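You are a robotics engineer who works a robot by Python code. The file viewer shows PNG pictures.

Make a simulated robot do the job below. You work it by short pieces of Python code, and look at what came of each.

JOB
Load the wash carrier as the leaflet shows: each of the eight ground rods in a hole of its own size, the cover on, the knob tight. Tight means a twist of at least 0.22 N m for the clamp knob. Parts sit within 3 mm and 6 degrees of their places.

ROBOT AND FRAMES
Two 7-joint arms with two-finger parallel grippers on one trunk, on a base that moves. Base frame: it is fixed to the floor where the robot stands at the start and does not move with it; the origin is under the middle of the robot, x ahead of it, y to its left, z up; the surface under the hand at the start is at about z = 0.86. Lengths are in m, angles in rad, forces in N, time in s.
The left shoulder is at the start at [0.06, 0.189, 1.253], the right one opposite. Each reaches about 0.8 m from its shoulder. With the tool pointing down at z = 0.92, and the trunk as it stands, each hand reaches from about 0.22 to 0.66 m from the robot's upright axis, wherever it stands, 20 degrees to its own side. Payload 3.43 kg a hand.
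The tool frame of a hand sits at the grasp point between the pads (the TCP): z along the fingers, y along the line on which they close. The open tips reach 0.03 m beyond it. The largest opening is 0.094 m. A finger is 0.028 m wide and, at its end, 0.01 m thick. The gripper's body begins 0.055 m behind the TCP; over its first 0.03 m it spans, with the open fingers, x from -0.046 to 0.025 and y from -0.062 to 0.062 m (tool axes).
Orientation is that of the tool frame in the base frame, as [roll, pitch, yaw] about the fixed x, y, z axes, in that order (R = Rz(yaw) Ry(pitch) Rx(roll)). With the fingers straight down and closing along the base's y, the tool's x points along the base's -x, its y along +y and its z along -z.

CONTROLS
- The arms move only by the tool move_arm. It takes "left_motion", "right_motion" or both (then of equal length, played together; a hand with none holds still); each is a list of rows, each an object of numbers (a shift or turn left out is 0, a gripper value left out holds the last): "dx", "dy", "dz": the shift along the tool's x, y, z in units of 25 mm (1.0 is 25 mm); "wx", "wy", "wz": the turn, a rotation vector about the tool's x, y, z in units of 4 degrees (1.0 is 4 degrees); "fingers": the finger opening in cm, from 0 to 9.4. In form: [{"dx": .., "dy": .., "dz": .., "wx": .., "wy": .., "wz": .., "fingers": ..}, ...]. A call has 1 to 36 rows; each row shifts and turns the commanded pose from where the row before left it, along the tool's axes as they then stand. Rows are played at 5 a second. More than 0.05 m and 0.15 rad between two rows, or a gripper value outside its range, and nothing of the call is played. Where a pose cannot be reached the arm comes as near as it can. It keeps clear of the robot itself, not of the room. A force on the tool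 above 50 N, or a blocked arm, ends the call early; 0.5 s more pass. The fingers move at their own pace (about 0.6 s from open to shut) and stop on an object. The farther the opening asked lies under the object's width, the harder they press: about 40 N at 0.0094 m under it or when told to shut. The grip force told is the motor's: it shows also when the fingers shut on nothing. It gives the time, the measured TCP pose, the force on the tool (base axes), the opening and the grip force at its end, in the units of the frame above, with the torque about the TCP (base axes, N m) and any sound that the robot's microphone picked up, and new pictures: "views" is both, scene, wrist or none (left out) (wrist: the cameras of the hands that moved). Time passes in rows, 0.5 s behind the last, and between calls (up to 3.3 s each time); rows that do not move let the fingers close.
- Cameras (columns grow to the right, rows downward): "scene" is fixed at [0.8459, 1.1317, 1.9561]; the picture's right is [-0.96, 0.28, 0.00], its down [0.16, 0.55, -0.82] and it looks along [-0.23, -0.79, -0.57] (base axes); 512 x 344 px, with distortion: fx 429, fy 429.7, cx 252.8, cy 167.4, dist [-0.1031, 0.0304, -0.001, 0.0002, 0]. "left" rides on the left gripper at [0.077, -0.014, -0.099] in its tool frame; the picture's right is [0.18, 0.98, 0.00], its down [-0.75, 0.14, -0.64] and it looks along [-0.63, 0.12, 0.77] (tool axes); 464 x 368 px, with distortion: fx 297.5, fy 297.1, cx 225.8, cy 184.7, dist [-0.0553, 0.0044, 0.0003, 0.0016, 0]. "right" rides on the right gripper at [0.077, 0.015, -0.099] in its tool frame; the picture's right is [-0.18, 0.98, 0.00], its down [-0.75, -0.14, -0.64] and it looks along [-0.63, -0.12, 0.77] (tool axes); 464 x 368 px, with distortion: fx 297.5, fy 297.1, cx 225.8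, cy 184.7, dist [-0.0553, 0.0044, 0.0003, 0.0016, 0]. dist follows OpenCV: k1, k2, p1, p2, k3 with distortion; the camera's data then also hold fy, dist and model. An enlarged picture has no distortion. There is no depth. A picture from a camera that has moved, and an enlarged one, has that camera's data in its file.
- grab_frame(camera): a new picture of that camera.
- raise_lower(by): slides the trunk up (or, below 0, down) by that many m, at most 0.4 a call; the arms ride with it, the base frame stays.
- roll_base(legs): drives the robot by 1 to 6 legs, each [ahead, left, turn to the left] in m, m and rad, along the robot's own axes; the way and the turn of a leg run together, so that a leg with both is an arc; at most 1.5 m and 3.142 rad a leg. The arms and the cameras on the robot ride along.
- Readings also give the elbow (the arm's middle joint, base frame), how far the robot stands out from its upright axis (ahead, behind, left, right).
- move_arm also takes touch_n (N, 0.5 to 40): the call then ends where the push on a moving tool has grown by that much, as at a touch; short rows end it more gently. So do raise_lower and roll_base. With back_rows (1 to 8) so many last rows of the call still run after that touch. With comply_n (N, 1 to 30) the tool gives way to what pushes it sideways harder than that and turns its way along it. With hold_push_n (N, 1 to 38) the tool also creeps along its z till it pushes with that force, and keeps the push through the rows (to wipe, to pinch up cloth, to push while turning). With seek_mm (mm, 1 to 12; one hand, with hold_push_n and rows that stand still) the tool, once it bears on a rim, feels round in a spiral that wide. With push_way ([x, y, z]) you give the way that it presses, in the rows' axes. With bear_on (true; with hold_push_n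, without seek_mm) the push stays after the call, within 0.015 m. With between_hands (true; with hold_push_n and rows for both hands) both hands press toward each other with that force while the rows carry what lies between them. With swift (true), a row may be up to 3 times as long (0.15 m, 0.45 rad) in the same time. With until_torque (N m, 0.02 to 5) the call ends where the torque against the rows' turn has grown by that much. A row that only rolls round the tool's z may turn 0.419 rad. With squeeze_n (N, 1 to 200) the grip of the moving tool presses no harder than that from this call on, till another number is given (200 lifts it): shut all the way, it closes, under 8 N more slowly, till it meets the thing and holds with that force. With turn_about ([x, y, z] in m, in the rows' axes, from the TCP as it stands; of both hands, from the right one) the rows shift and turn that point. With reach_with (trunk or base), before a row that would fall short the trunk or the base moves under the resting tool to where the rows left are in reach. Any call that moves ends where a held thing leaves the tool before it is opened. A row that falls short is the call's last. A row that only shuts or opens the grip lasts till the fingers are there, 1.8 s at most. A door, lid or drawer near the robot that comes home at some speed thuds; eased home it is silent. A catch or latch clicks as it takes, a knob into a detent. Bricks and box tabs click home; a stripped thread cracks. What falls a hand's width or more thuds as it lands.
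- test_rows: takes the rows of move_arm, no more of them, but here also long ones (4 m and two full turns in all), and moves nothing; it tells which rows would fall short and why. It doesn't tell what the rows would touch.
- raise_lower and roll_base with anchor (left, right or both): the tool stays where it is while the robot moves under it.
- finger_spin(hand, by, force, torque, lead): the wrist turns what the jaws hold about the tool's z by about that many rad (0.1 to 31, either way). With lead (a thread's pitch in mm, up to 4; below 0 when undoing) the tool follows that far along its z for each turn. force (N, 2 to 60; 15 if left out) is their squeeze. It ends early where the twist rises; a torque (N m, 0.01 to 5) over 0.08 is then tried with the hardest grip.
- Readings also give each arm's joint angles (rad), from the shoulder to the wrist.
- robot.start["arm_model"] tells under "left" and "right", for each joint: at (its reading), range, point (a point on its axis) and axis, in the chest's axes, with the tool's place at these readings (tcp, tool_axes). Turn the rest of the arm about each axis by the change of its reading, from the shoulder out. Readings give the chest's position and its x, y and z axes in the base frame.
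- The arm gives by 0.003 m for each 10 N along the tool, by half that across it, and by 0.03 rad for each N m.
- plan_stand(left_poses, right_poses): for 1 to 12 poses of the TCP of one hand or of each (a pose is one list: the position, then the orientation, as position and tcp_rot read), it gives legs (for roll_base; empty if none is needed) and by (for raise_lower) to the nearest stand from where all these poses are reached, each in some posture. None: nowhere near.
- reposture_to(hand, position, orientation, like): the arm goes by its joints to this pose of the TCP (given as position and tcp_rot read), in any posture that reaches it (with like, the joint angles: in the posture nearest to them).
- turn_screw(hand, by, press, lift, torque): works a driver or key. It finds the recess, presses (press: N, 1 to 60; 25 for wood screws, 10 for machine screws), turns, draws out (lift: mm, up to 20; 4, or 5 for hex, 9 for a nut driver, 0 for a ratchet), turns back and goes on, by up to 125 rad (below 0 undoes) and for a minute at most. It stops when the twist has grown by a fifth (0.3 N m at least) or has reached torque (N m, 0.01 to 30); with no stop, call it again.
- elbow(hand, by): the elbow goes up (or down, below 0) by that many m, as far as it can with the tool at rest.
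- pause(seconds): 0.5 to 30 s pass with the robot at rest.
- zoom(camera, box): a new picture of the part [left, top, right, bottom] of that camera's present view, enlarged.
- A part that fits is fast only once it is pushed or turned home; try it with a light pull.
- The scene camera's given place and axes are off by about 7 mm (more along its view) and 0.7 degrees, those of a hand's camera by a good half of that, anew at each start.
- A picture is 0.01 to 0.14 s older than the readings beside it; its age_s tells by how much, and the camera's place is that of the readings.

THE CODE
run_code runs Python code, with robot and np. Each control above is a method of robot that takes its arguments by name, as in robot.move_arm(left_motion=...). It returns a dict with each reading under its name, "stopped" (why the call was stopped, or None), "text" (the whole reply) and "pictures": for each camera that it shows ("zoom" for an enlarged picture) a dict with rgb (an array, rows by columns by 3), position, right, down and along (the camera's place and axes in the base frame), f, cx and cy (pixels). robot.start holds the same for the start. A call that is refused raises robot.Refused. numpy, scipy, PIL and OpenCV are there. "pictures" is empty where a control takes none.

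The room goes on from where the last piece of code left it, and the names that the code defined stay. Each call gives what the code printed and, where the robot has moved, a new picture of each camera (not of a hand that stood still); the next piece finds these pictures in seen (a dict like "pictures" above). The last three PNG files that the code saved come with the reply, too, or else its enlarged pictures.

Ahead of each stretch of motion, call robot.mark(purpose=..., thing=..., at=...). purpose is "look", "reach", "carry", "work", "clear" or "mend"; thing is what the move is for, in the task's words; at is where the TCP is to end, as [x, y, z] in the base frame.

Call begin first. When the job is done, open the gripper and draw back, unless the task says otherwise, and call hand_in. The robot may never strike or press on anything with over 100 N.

Request:
begin()

```text
The code runs in /workdir/runs/start0.
time_s: 0.0
left_position: [0.4224, 0.1728, 1.1279]
left_tcp_rot: [3.141, -0.002, -3.142]
left_contact_force: [-0.4, -0.1, 0.2]
left_wrist_torque: [0.0, 0.0, 0.01]
left_finger_gap: 0.0941
left_grip_force: 0.0
left_joint angles: [-0.04, 0.286, 0.3, 1.855, 0.0, 0.7, 0.04]
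left_elbow: [0.2227, 0.1806, 1.5168]
right_position: [0.2388, -0.5, 1.0582]
right_tcp_rot: [3.141, -0.001, -3.141]
right_contact_force: [-0.1, 0.8, -0.6]
right_wrist_torque: [0.03, 0.01, -0.02]
right_finger_gap: 0.0941
right_grip_force: 0.0
right_joint angles: [1.051, 0.244, 0.675, 1.669, 0.0, 0.553, -1.051]
right_elbow: [0.1505, -0.3505, 1.4761]
trunk travel left (down, up): [-0.825, 0.165]
robot x, y, heading: [-0.0013, 0.0004, -0.001]
stands out: [0.469, 0.23, 0.256, 0.562]
chest position: [0.0008, -0.0017, 1.2527]
chest axes: [[1.0, 0.0, -0.001], [0.0, 1.0, 0.0009], [0.001, -0.0009, 1.0]]
at 0 s; pictures: scene, right, left
```

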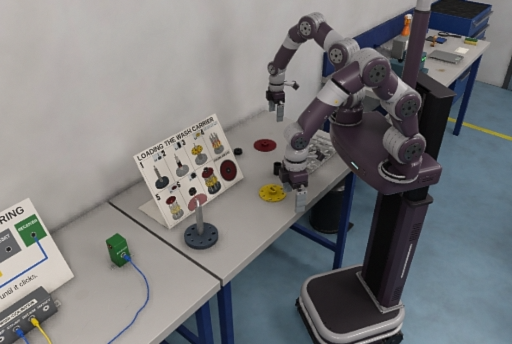

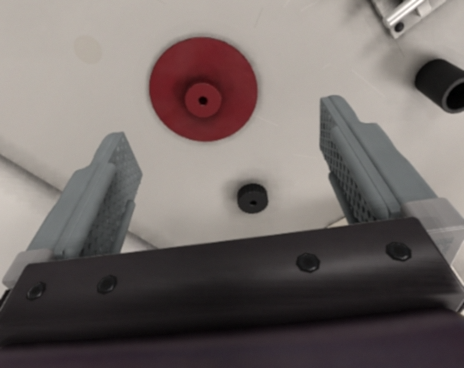

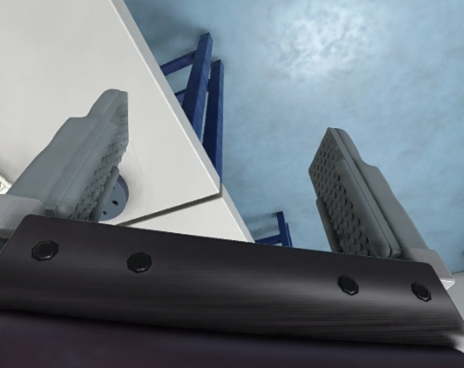

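```python
import numpy as np, cv2
from PIL import Image
print(robot.start.keys())
for k,v in robot.start['pictures'].items():
    print(k,{a:b for a,b in v.items() if a!='rgb'})
print(robot.start['arm_model'])
def save(p,name,scale=1):
    im=Image.fromarray(np.asarray(p['rgb']).astype(np.uint8))
    if scale!=1: im=im.resize((int(im.width*scale),int(im.height*scale)),Image.LANCZOS)
    im.save(name)
z1=robot.zoom(camera='scene',box=[130,110,250,230])
print(z1['text'])
save(z1['pictures']['zoom'],'z1.png')
z2=robot.zoom(camera='scene',box=[170,120,350,260])
save(z2['pictures']['zoom'],'z2.png')
print(z2['pictures']['zoom']['rgb'].shape)
```

```text
dict_keys(['stopped', 'text', 'time_s', 'left_position', 'left_tcp_rot', 'left_contact_force', 'left_wrist_torque', 'left_finger_gap', 'left_grip_force', 'left_joint angles', 'left_elbow', 'right_position', 'right_tcp_rot', 'right_contact_force', 'right_wrist_torque', 'right_finger_gap', 'right_grip_force', 'right_joint angles', 'right_elbow', 'trunk travel left (down, up)', 'robot x, y, heading', 'stands out', 'chest position', 'chest axes', 'pictures', 'arm_model'])
scene {'position': array([0.8459, 1.1317, 1.9561]), 'right': array([-0.9588,  0.2842,  0.    ]), 'down': array([ 0.1626,  0.5485, -0.8202]), 'along': array([-0.2331, -0.7863, -0.5721]), 'f': 429.0, 'cx': 252.8, 'cy': 167.4, 'fy': 429.7, 'dist': array([-0.1031,  0.0304, -0.001 ,  0.0002,  0.    ]), 'model': 'radial', 'age_s': 0.111}
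right {'position': array([ 0.1622, -0.4838,  1.156 ]), 'right': array([ 1.831e-01,  9.831e-01, -3.000e-04]), 'down': array([ 0.7546, -0.1402,  0.6409]), 'along': array([ 0.6301, -0.1176, -0.7676]), 'f': 297.5, 'cx': 225.8, 'cy': 184.7, 'fy': 297.1, 'dist': array([-0.0553,  0.0044,  0.0003,  0.0016,  0.    ]), 'model': 'radial', 'age_s': 0.043}
left {'position': array([0.3456, 0.1586, 1.228 ]), 'right': array([-0.1852,  0.9827,  0.0017]), 'down': array([0.7554, 0.1412, 0.6398]), 'along': array([ 0.6285,  0.1197, -0.7686]), 'f': 297.5, 'cx': 225.8, 'cy': 184.7, 'fy': 297.1, 'dist': array([-0.0553,  0.0044,  0.0003,  0.0016,  0.    ]), 'model': 'radial', 'age_s': 0.046}
{'left': {'at': [-0.04067, 0.28536, 0.30072, 1.85511, -0.00017, 0.7004, 0.04084], 'range': [[-2.25147, 2.25147], [-0.31416, 2.70526], [-0.45379, 1.65806], [0.03491, 2.56563], [-2.86234, 2.86234], [-2.00713, 0.95993], [-3.00197, 3.00197]], 'point': [[0.0588, 0.1899, -0.0997], [0.0587, 0.19, 0.0003], [0.1032, 0.1883, 0.1527], [0.2197, 0.1837, 0.2659], [0.302, 0.1803, 0.2222], [0.4206, 0.1753, 0.0816], [0.4206, 0.1753, 0.0116]], 'axis': [[-0.001, 0.0009, 1.0], [0.0407, 0.9992, -0.0009], [0.0407, 0.9992, -0.0009], [0.0407, 0.9992, -0.0009], [-0.6448, 0.027, 0.7639], [0.0408, 0.9992, -0.0008], [-0.001, 0.0009, 1.0]], 'slides': [False, False, False, False, False, False, False], 'tcp': [0.4208, 0.1751, -0.1234], 'tool_axes': [[-1.0, 0.0, -0.001], [0.0, 1.0, -0.0009], [0.001, -0.0009, -1.0]]}, 'right': {'at': [1.04999, 0.24487, 0.67544, 1.66871, -0.00017, 0.55257, -1.04999], 'range': [[-2.25147, 2.25147], [-0.31416, 2.70526], [-0.45379, 1.65806], [0.03491, 2.56563], [-2.86234, 2.86234], [-2.00713, 0.95993], [-3.00197, 3.00197]], 'point': [[0.0588, -0.1878, -0.0994], [0.0587, -0.1877, 0.0006], [0.0777, -0.2209, 0.1547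], [0.1509, -0.3486, 0.2234], [0.1883, -0.4137, 0.1681], [0.2365, -0.4976, 0.0116], [0.2366, -0.4976, -0.0584]], 'axis': [[0.001, -0.0009, -1.0], [0.8674, 0.4976, 0.0004], [0.8674, 0.4976, 0.0004], [0.8674, 0.4976, 0.0004], [0.2621, -0.456, -0.8505], [0.8673, 0.4977, 0.0004], [0.001, -0.001, -1.0]], 'slides': [False, False, False, False, False, False, False], 'tcp': [0.2367, -0.4978, -0.1934], 'tool_axes': [[-1.0, -0.0001, -0.001], [-0.0001, 1.0, -0.001], [0.001, -0.001, -1.0]]}}
2.85 times; it has an f, cx and cy of its own
(346, 512, 3)
at 0 s; pictures: z1.png, z2.png
```

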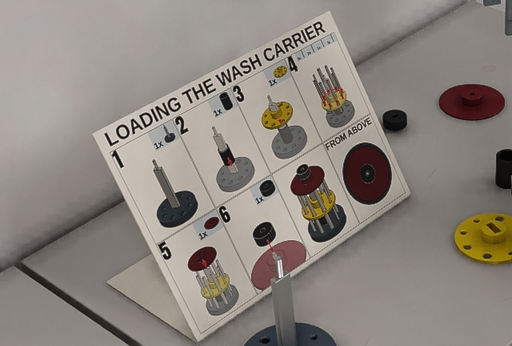

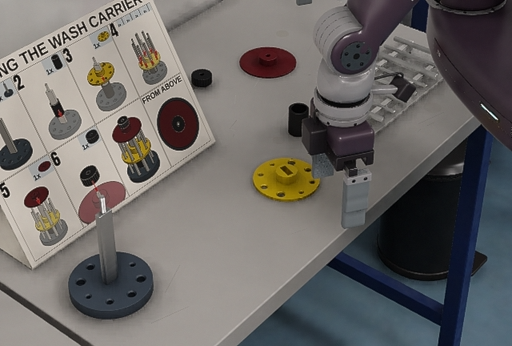

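```python
def zoom(cam,box,name=None,scale=2):
    z=robot.zoom(camera=cam,box=box)
    p=z['pictures']['zoom']
    if name: save(p,name,scale)
    return p
a=zoom('scene',[135,115,220,172],'a.png')
b=zoom('scene',[165,115,250,172],'b.png')
c=zoom('scene',[160,165,245,222],'c.png')
```

```text
at 0 s; pictures: a.png, b.png, c.png
```

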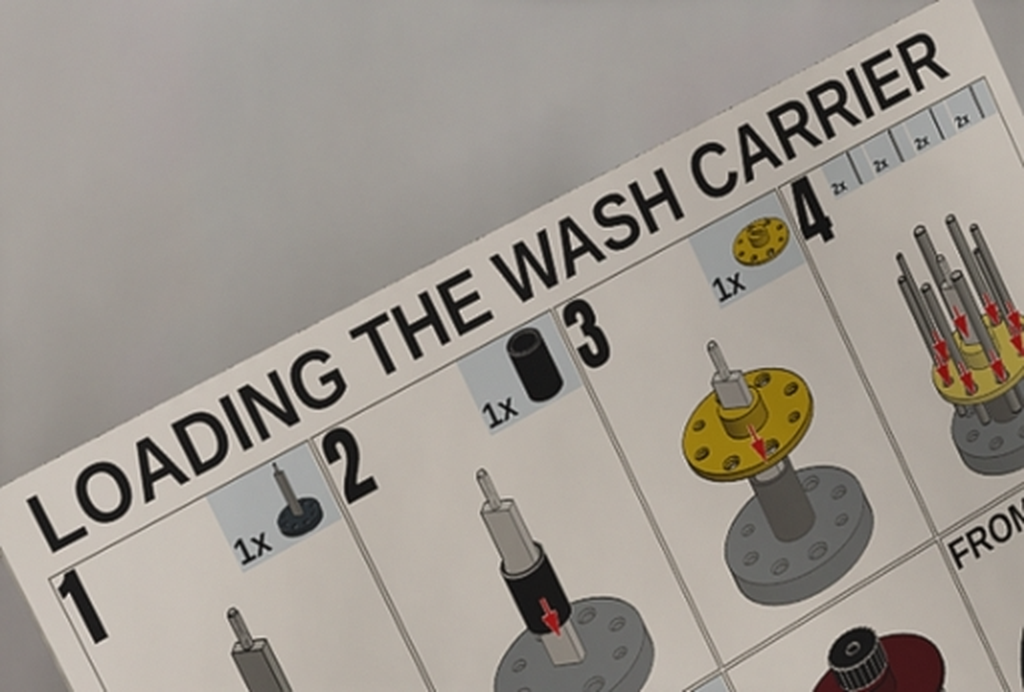

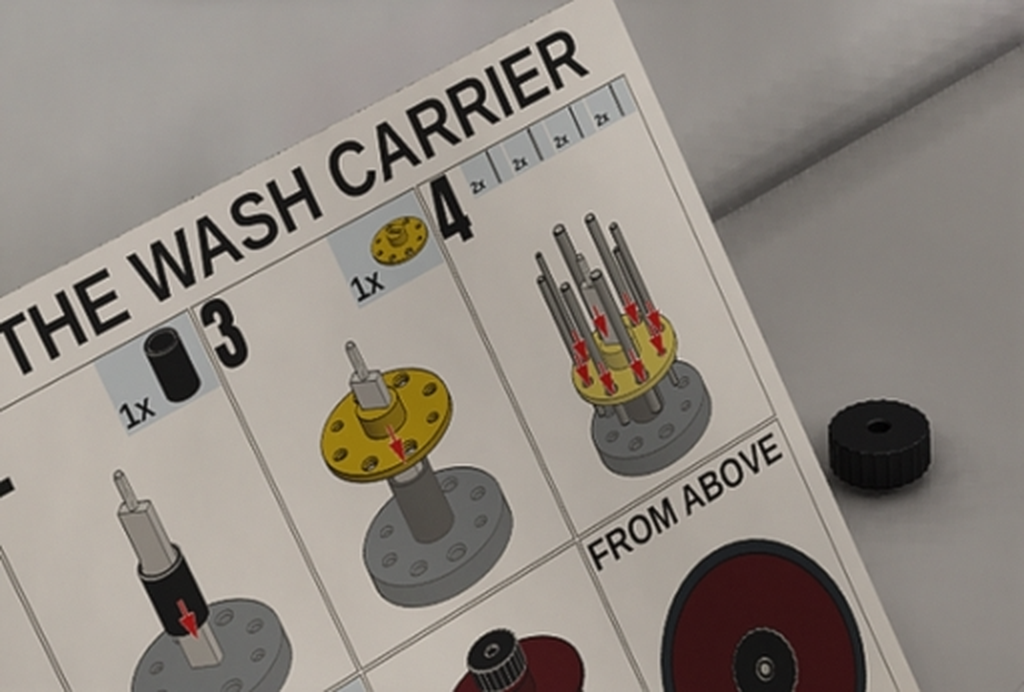

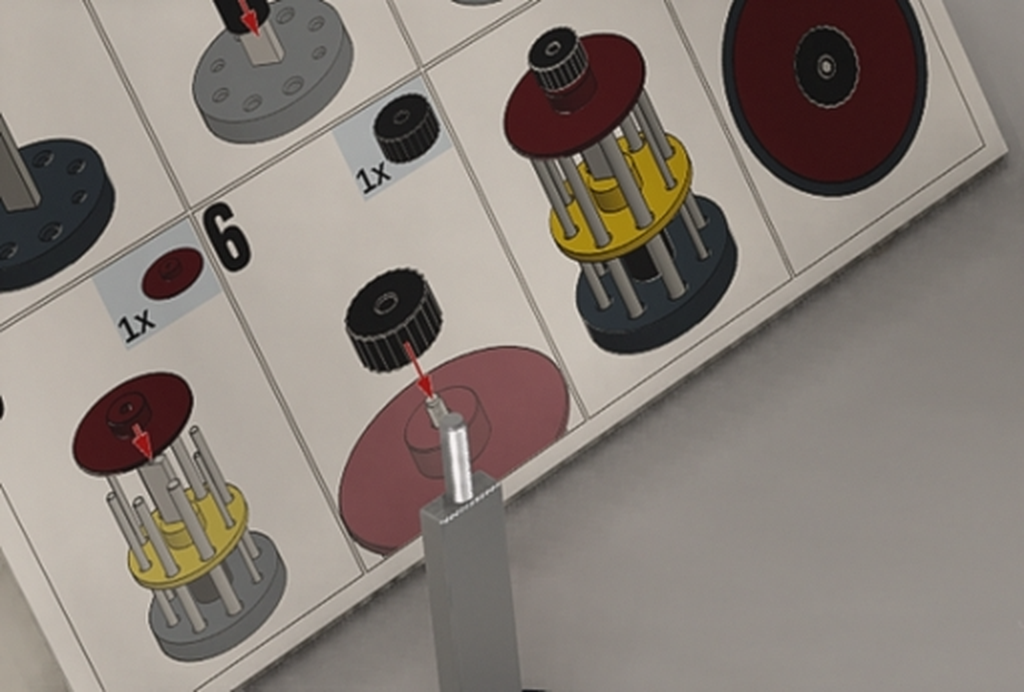

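```python
a=zoom('scene',[160,195,245,252],'a.png')
b=zoom('scene',[240,155,325,212],'b.png')
c=zoom('scene',[275,120,360,177],'c.png')
```

```text
at 0 s; pictures: a.png, b.png, c.png
```

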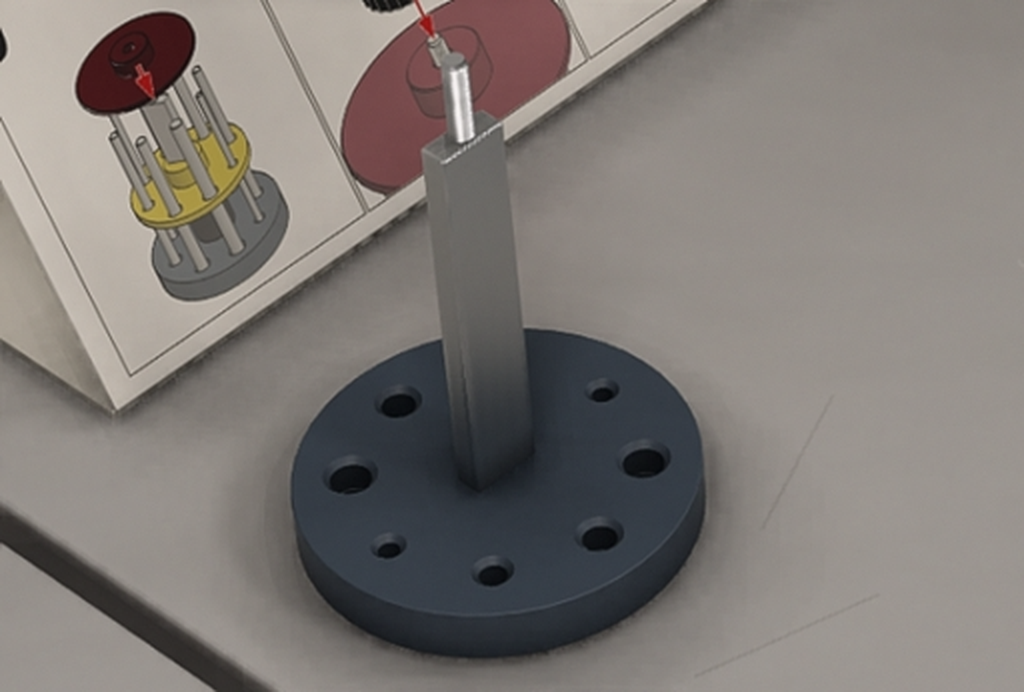

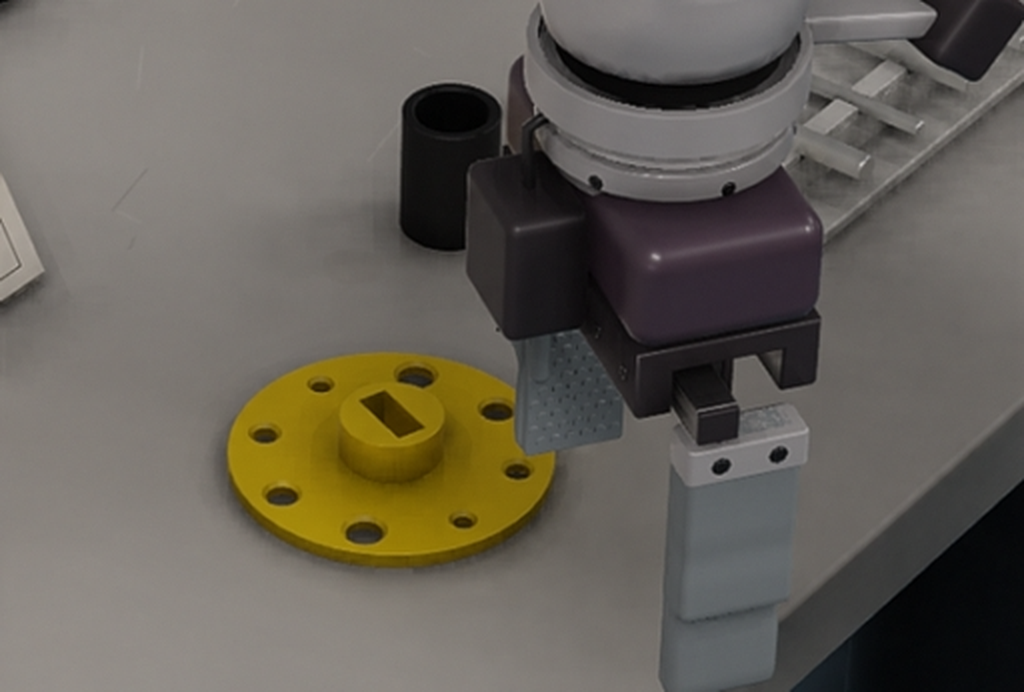

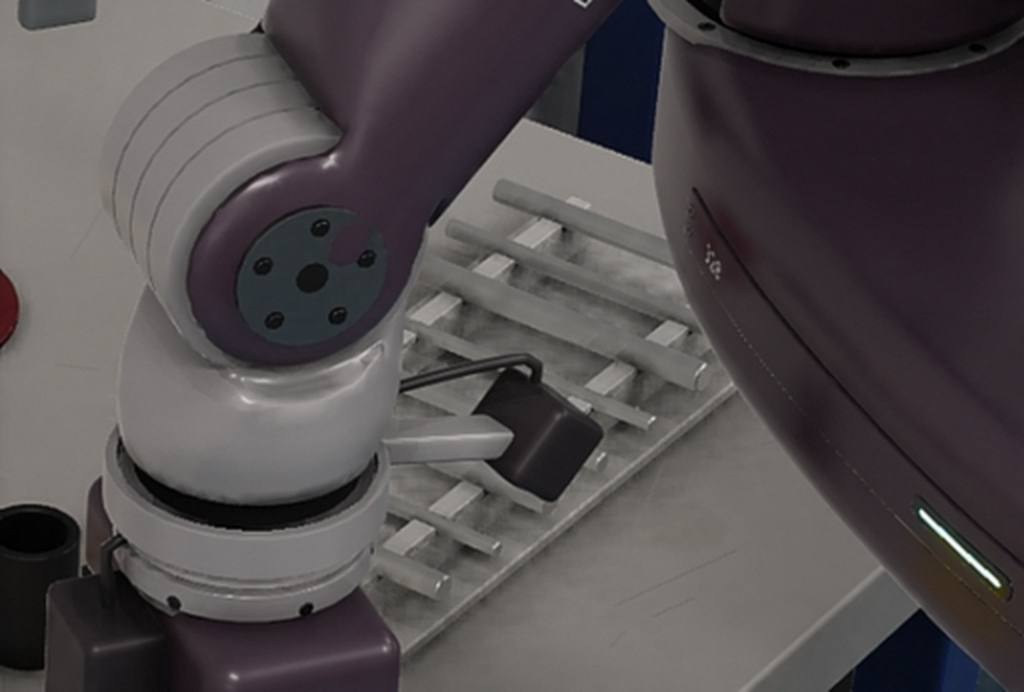

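```python
from scipy.spatial.transform import Rotation as Rot
from scipy.optimize import least_squares
def ray(p,u,v):
    f=p['f']; fy=p.get('fy',f)
    if p.get('dist') is not None:
        K=np.array([[f,0,p['cx']],[0,fy,p['cy']],[0,0,1.]])
        x,y=cv2.undistortPoints(np.array([[[u,v]]],float),K,np.array(p['dist'],float))[0,0]
    else:
        x,y=(u-p['cx'])/f,(v-p['cy'])/fy
    d=np.array(p['along'])+x*np.array(p['right'])+y*np.array(p['down'])
    return np.array(p['position']),d/np.linalg.norm(d)
def onz(p,u,v,z):
    o,d=ray(p,u,v); return o+d*(z-o[2])/d[2]
def proj(p,X):
    X=np.atleast_2d(X)-np.array(p['position'])
    c=np.stack([X@p['right'],X@p['down'],X@p['along']],1)
    x=c[:,0]/c[:,2]; y=c[:,1]/c[:,2]
    if p.get('dist') is not None:
        k1,k2,p1,p2,k3=p['dist']; r2=x*x+y*y; s=1+k1*r2+k2*r2**2+k3*r2**3
        x,y=x*s+2*p1*x*y+p2*(r2+2*x*x), y*s+p1*(r2+2*y*y)+2*p2*x*y
    return np.stack([p['f']*x+p['cx'],p.get('fy',p['f'])*y+p['cy']],1)
def tri(obs):
    A=np.zeros((3,3));b=np.zeros(3)
    for p,u,v in obs:
        o,d=ray(p,u,v); M=np.eye(3)-np.outer(d,d); A+=M; b+=M@o
    X=np.linalg.solve(A,b)
    return X,[np.round(proj(p,X)[0]-[u,v],2) for p,u,v in obs]
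def h(u,v,s=2): return ((u+0.5)/s-0.5,(v+0.5)/s-0.5)
np.set_printoptions(precision=4,suppress=True,linewidth=150)
print({k:v for k,v in a.items() if k!='rgb'})
S0=robot.start['pictures']['scene']; R0=robot.start['pictures']['right']; L0=robot.start['pictures']['left']
sa,sb,sc=a,b,c
print('base top ctr',onz(a,*h(497,472),0.88))
for uv in [(399,400),(350,473),(389,545),(492,570),(599,533),(644,459),(602,389)]: print(onz(a,*h(*uv),0.88))
print('yellow',onz(b,*h(391,455),0.866))
print('spacer',onz(b,*h(450,222),0.86))
print('cover',onz(S0,265,145,0.865),onz(R0,203,89,0.865))
print('knob',onz(S0,238,150,0.875),onz(R0,253,198,0.875))
print(tri([(S0,238,150),(R0,253,200)]))
for uv in [(500,188),(452,228),(700,375),(652,422),(601,461),(497,547),(440,588),(577,203),(738,392),(405,655)]: print(uv,onz(c,*h(*uv),0.88))
print('table edge',[onz(S0,*uv,0.86) for uv in [(222,281),(350,170),(108,203),(240,120)]])
print('leaflet',[onz(S0,*uv,0.86) for uv in [(169,229),(243,178),(139,208)]])
a=zoom('right',[130,20,300,155],'a.png')
b=zoom('right',[314,0,464,120],'b.png')
c=zoom('left',[0,130,180,270],'c.png')
```

```text
{'position': array([0.8459, 1.1317, 1.9561]), 'right': array([-0.9588,  0.2842,  0.    ]), 'down': array([ 0.1626,  0.5485, -0.8202]), 'along': array([-0.2331, -0.7863, -0.5721]), 'f': 2557.7, 'cx': 558.5, 'cy': -163.7, 'age_s': 0.111}
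base top ctr [0.7054 0.0019 0.88  ]
[ 0.7282 -0.0376  0.88  ]
[ 0.7478 -0.0102  0.88  ]
[0.7418 0.0233 0.88  ]
[0.7146 0.0421 0.88  ]
[0.6813 0.036  0.88  ]
[0.6619 0.009  0.88  ]
[ 0.6677 -0.0248  0.88  ]
yellow [ 0.3757 -0.1702  0.866 ]
spacer [ 0.3085 -0.3012  0.86  ]
cover [ 0.2917 -0.5314  0.865 ] [ 0.273 -0.528  0.865]
knob [ 0.4314 -0.51    0.875 ] [ 0.421  -0.4967  0.875 ]
(array([ 0.4298, -0.5003,  0.8762]), [array([0.88, 0.83]), array([-1.8 ,  3.89])])
(500, 188) [ 0.027  -0.5228  0.88  ]
(452, 228) [ 0.0585 -0.4989  0.88  ]
(700, 375) [ 0.0097 -0.3691  0.88  ]
(652, 422) [ 0.0417 -0.3438  0.88  ]
(601, 461) [ 0.0717 -0.3246  0.88  ]
(497, 547) [ 0.1326 -0.2828  0.88  ]
(440, 588) [ 0.1632 -0.2643  0.88  ]
(577, 203) [ 0.0016 -0.5027  0.88  ]
(738, 392) [ 0.0008 -0.3538  0.88  ]
(405, 655) [ 0.1916 -0.2291  0.88  ]
table edge [array([0.6791, 0.216 , 0.86  ]), array([-0.0096, -0.2323,  0.86  ]), array([ 1.0312, -0.3001,  0.86  ]), array([ 0.3396, -0.8153,  0.86  ])]
leaflet [array([ 0.8124, -0.0795,  0.86  ]), array([ 0.4625, -0.3103,  0.86  ]), array([ 0.9115, -0.2336,  0.86  ])]
at 0 s; pictures: a.png, b.png, c.png
```

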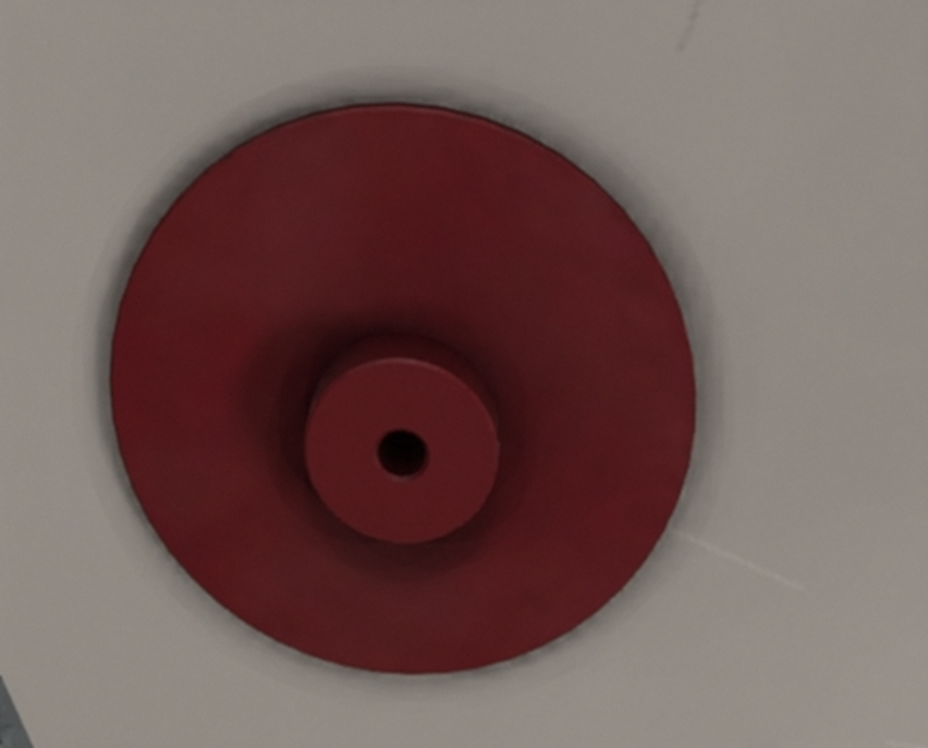

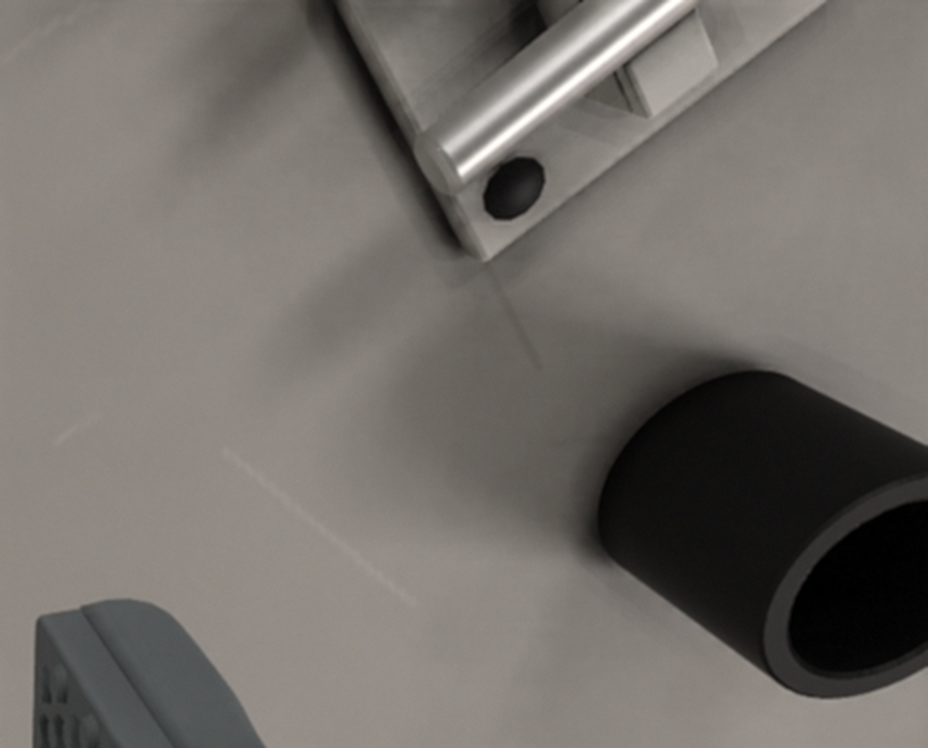

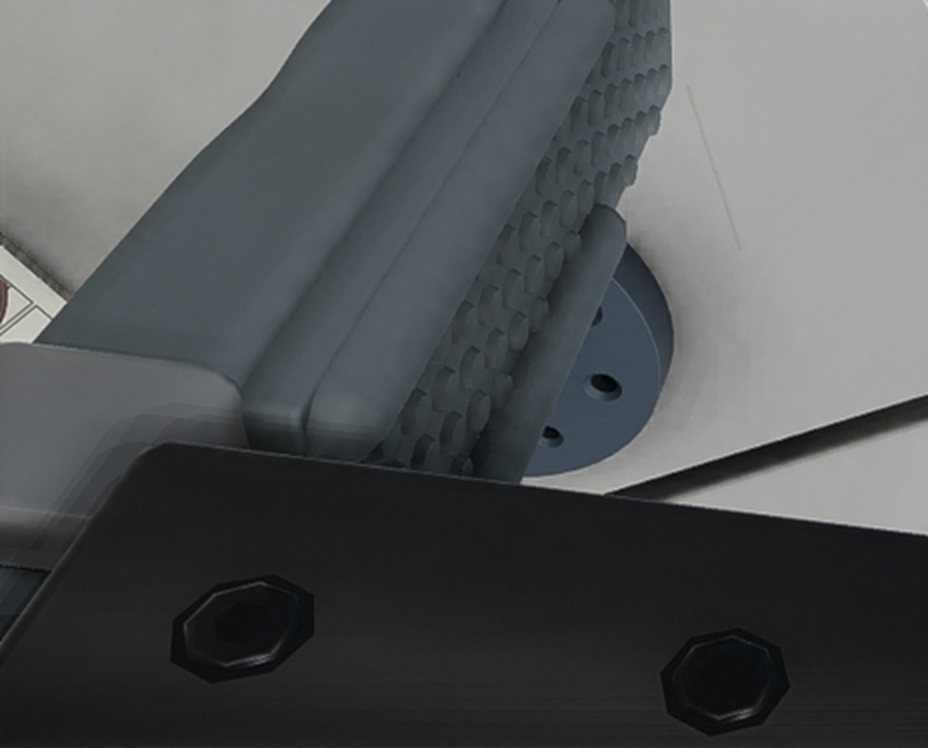

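```python
rc0,rs0,lb0=a,b,c
def height_at(p,uv,xy):
    o,d=ray(p,*uv); t=((np.array(xy)-o[:2])@d[:2])/(d[:2]@d[:2]); return (o+t*d)
def circ3(p,pts,z):
    P=np.array([onz(p,*q,z) for q in pts])[:,:2]
    A=np.c_[2*P,np.ones(len(P))]; s=np.linalg.lstsq(A,(P**2).sum(1),rcond=None)[0]
    r=np.sqrt(s[2]+s[0]**2+s[1]**2); return s[:2],r,np.abs(np.linalg.norm(P-s[:2],axis=1)-r).max()
print(circ3(sa,[h(*q) for q in [(292,480),(703,462),(480,615),(540,329),(350,584),(650,555),(350,386),(650,370)]],0.88))
cb=circ3(sa,[h(*q) for q in [(399,400),(350,473),(389,545),(492,570),(599,533),(644,459),(602,389)]],0.88);print(cb)
for n_,uv in [('stud top',(454,61)),('bar top',(463,138))]: print(n_,height_at(sa,h(*uv),cb[0]))
print('base side',height_at(sa,h(490,656),onz(sa,*h(485,615),0.88)[:2]))
zt=height_at(sa,h(463,138),cb[0])[2]
q=[onz(sa,*h(*uv),zt) for uv in [(423,149),(442,163),(503,124),(484,112)]];print(q,np.linalg.norm(q[0]-q[1]),np.linalg.norm(q[1]-q[2]),np.degrees(np.arctan2(*(q[1]-q[2])[[1,0]])))
for uv,w in [((399,400),46),((350,473),52),((389,545),34),((492,570),41),((599,533),47),((644,459),52),((602,389),34)]:
    P=onz(sa,*h(*uv),0.88); print(np.degrees(np.arctan2(*(P[:2]-cb[0])[::-1])).round(1), w/2/sa['f']*((P-sa['position'])@sa['along']))
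cy=circ3(sb,[h(*q) for q in [(415,375),(320,384),(264,433),(281,494),(364,531),(463,520),(517,470),(497,409)]],0.866);print('yellow',cy)
print(circ3(sb,[h(*q) for q in [(228,450),(390,556),(390,353),(554,455),(280,528),(500,530)]],0.866))
hb=height_at(sb,h(391,414),cy[0]);print('hub top',hb, 105/2/sb['f']*((hb-sb['position'])@sb['along']))
q=[onz(sb,*h(*uv),hb[2]) for uv in [(359,399),(384,390),(424,429),(399,438)]];print(q,np.linalg.norm(q[0]-q[1]),np.linalg.norm(q[1]-q[2]),np.degrees(np.arctan2(*(q[2]-q[1])[[1,0]])))
for uv in [(415,375),(320,384),(264,433),(281,494),(364,531),(463,520),(517,470),(497,409)]:
    P=onz(sb,*h(*uv),0.866); print(np.degrees(np.arctan2(*(P[:2]-cy[0])[::-1])).round(1),end=' ')
sp=onz(sb,*h(449,220),0.86); st=height_at(sb,h(451,110),sp[:2]); print('\nspacer',sp,st,99/2/sb['f']*((st-sb['position'])@sb['along']),74/2/sb['f']*((st-sb['position'])@sb['along']))
print('cover',circ3(rc0,[h(*q) for q in [(111,380),(400,103),(695,400),(420,673),(200,180),(600,580)]],0.865))
print('cover hub',circ3(rc0,[h(*q) for q in [(305,450),(400,358),(499,450),(402,543)]],0.885))
print('cover hole',circ3(rc0,[h(*q) for q in [(375,452),(402,428),(430,452),(402,478)]],0.885))
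a=zoom('scene',[205,125,290,182],'a.png')
b=zoom('right',[215,168,293,230],'b.png')
c=zoom('scene',[230,90,430,290],'c.png')
```

```text
(array([0.705 , 0.0003]), np.float64(0.06128456049744121), np.float64(0.0008687810796808096))
(array([ 0.7048, -0.0007]), np.float64(0.043939277051259606), np.float64(0.00032109891255470424))
stud top [ 0.7062 -0.0009  1.0369]
bar top [ 0.7057 -0.0009  1.0084]
base side [0.7197 0.0596 0.8632]
[array([0.7176, 0.0007, 1.0084]), array([0.7135, 0.0083, 1.0084]), array([ 0.6936, -0.0037,  1.0084]), array([ 0.6978, -0.0106,  1.0084])] 0.00865623588031003 0.023291835546199666 31.203789422260847
-57.6 0.014050454852751804
-12.4 0.015617680717198393
33.0 0.010045975178689203
77.1 0.012046444613477009
122.6 0.013924733526515083
167.2 0.015667923598144878
-147.1 0.010411796105887593
yellow (array([ 0.3753, -0.1723]), np.float64(0.04417620860320501), np.float64(0.00038655691232495487))
(array([ 0.3755, -0.172 ]), np.float64(0.05576518993717165), np.float64(0.0006605199078618743))
hub top [ 0.3754 -0.1723  0.882 ] 0.03569240852726367
[array([ 0.3832, -0.1833,  0.882 ]), array([ 0.3734, -0.1857,  0.882 ]), array([ 0.3673, -0.1613,  0.882 ]), array([ 0.377, -0.159,  0.882])] 0.01006656274551466 0.025125401041161503 103.99143506522346
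-120.1 -75.2 -29.7 15.3 60.0 105.3 149.9 -164.7 
spacer [ 0.3084 -0.3025  0.86  ] [ 0.3092 -0.3028  0.9087] 0.03563034265657414 0.026632781379661477
cover (array([ 0.2784, -0.5296]), np.float64(0.05451207830691561), np.float64(0.002766233406571783))
cover hub (array([ 0.2769, -0.5278]), np.float64(0.01746126110440975), np.float64(3.956711406510535e-05))
cover hole (array([ 0.2767, -0.5277]), np.float64(0.004841193087763179), np.float64(0.00011093755504244102))
at 0 s; pictures: a.png, b.png, c.png
```

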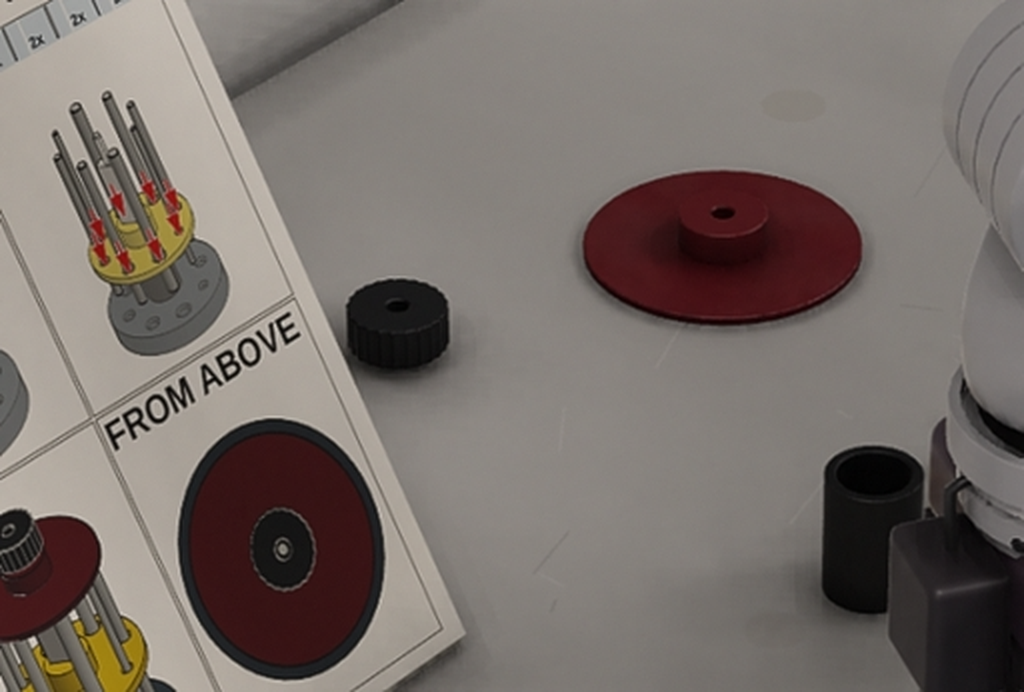

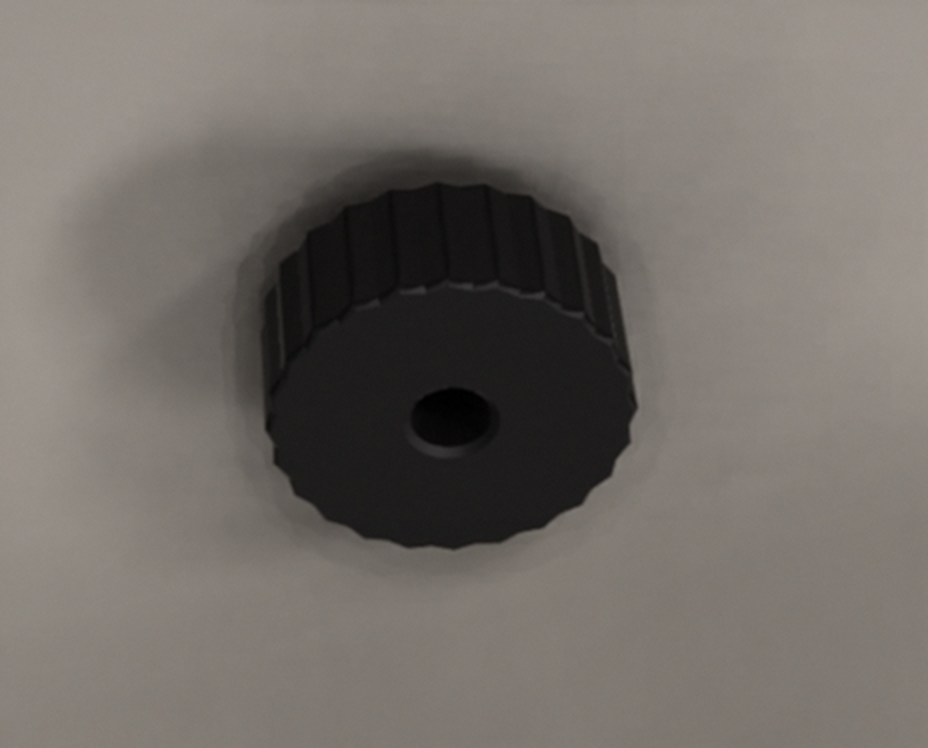

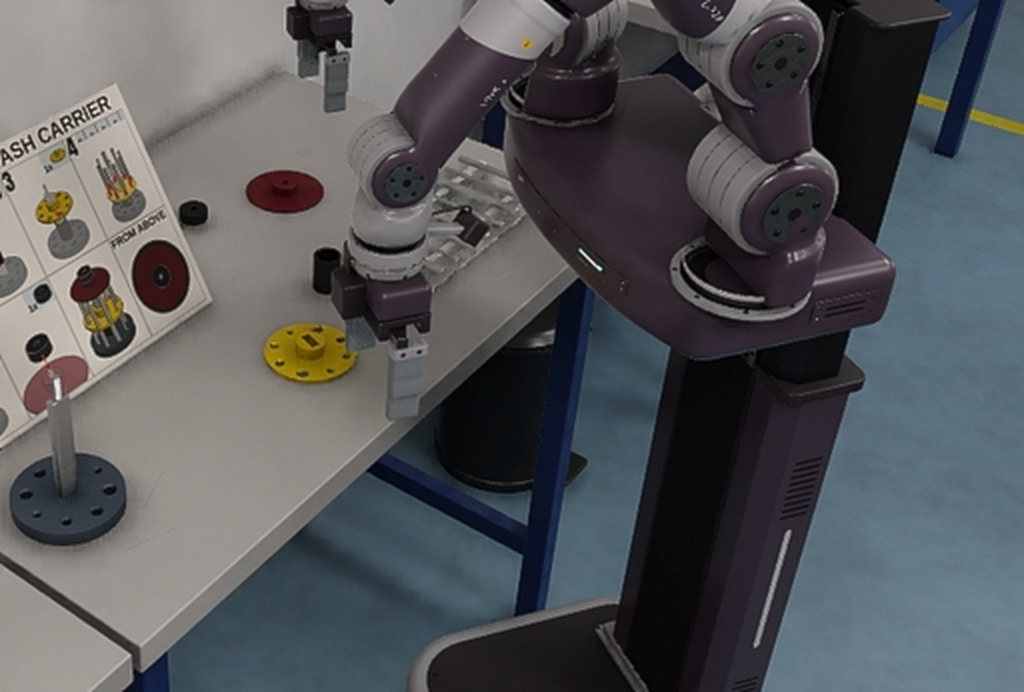

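```python
import time
sk0,rk0,sw0=a,b,c
AM=robot.start['arm_model']
def rodr(a,t):
    K=np.array([[0,-a[2],a[1]],[a[2],0,-a[0]],[-a[1],a[0],0]]); return np.eye(3)+np.sin(t)*K+(1-np.cos(t))*K@K
def Rz(t): return rodr([0,0,1],t)
class Arm:
    def __init__(s,m):
        s.at=np.array(m['at']); s.rng=np.array(m['range']); s.P=np.array(m['point']); s.A=np.array(m['axis']); s.A/=np.linalg.norm(s.A,axis=1)[:,None]
        s.tcp=np.array(m['tcp']); s.R0=Rot.from_matrix(np.array(m['tool_axes']).T).as_matrix()
    def fk(s,q,full=False):
        R=np.eye(3);t=np.zeros(3);Ps=[];As=[]
        for i in range(7):
            Ps.append(R@s.P[i]+t);As.append(R@s.A[i])
            Ri=rodr(s.A[i],q[i]-s.at[i]); t=R@(s.P[i]-Ri@s.P[i])+t; R=R@Ri
        p=R@s.tcp+t
        return (p,R@s.R0,np.array(Ps),np.array(As)) if full else (p,R@s.R0)
    def ik(s,p,R,q0,it=60):
        q=np.array(q0,float); mid=s.rng.mean(1); half=(s.rng[:,1]-s.rng[:,0])/2
        for k in range(it):
            pp,RR,Ps,As=s.fk(q,True)
            e=np.r_[p-pp,0.3*Rot.from_matrix(R@RR.T).as_rotvec()]
            J=np.r_[np.cross(As,pp-Ps).T,0.3*As.T]
            Ji=J.T@np.linalg.inv(J@J.T+1e-4*np.eye(6))
            g=-((q-mid)/half)**3/half*0.15*(k<it-6)
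            dq=Ji@e+(np.eye(7)-Ji@J)@g
            dq*=min(1,0.3/max(1e-9,np.abs(dq).max()))
            q=np.clip(q+dq,s.rng[:,0],s.rng[:,1])
        return q,np.linalg.norm(e),np.minimum(q-s.rng[:,0],s.rng[:,1]-q).min()
ARM={k:Arm(v) for k,v in AM.items()}
for k in ARM:
    A=ARM[k]; print(k,[round(np.linalg.norm(A.P[i+1]-A.P[i]),4) for i in range(6)],np.linalg.norm(A.P[5]-A.P[3]))
# legs and robot base
for n_,uv,z in [('right leg top',(580,290),0.83),('rail/leg',(535,545),0.35),('bin',(500,490),0.0),('left leg top',(155,675),0.83),('tab corner',(140,655),0.86),('tab far corner',(285,72),0.86),('chest corner',(700,358),1.08),('chest back',(885,315),1.08)]:
    print(n_,onz(sw0,*h(*uv),z))
print(tri([(sc,*h(440,588)),(sc,*h(440,589))])[0])
print('rod8 far end',[onz(rs0,*h(440,165),z) for z in (0.87,0.88,0.89,0.90)])
print('rack corner',onz(rs0,*h(485,260),0.863),'spacer foot',onz(rs0,*h(725,500),0.86))
a=zoom('scene',[160,230,420,344],'a.png')
b=zoom('left',[140,0,400,260],'b.png')
```

```text
left [np.float64(0.1), np.float64(0.1588), np.float64(0.1625), np.float64(0.0932), np.float64(0.184), np.float64(0.07)] 0.2727597111011815
right [np.float64(0.1), np.float64(0.1588), np.float64(0.1624), np.float64(0.0932), np.float64(0.184), np.float64(0.07)] 0.2727409026897139
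right leg top [-0.0249 -0.2371  0.83  ]
rail/leg [-0.0222 -0.2417  0.35  ]
bin [-0.2109 -0.693  -0.    ]
left leg top [0.6657 0.2214 0.83  ]
tab corner [0.6786 0.2185 0.86  ]
tab far corner [ 0.1768 -0.8888  0.86  ]
chest corner [0.1095 0.2016 1.08  ]
chest back [-0.1062  0.1931  1.08  ]
[0.8459 1.1317 1.9561]
rod8 far end [array([ 0.2403, -0.3546,  0.87  ]), array([ 0.2376, -0.3591,  0.88  ]), array([ 0.2349, -0.3637,  0.89  ]), array([ 0.2321, -0.3682,  0.9   ])]
rack corner [ 0.2575 -0.3422  0.863 ] spacer foot [ 0.3065 -0.2925  0.86  ]
at 0 s; pictures: a.png, b.png
```

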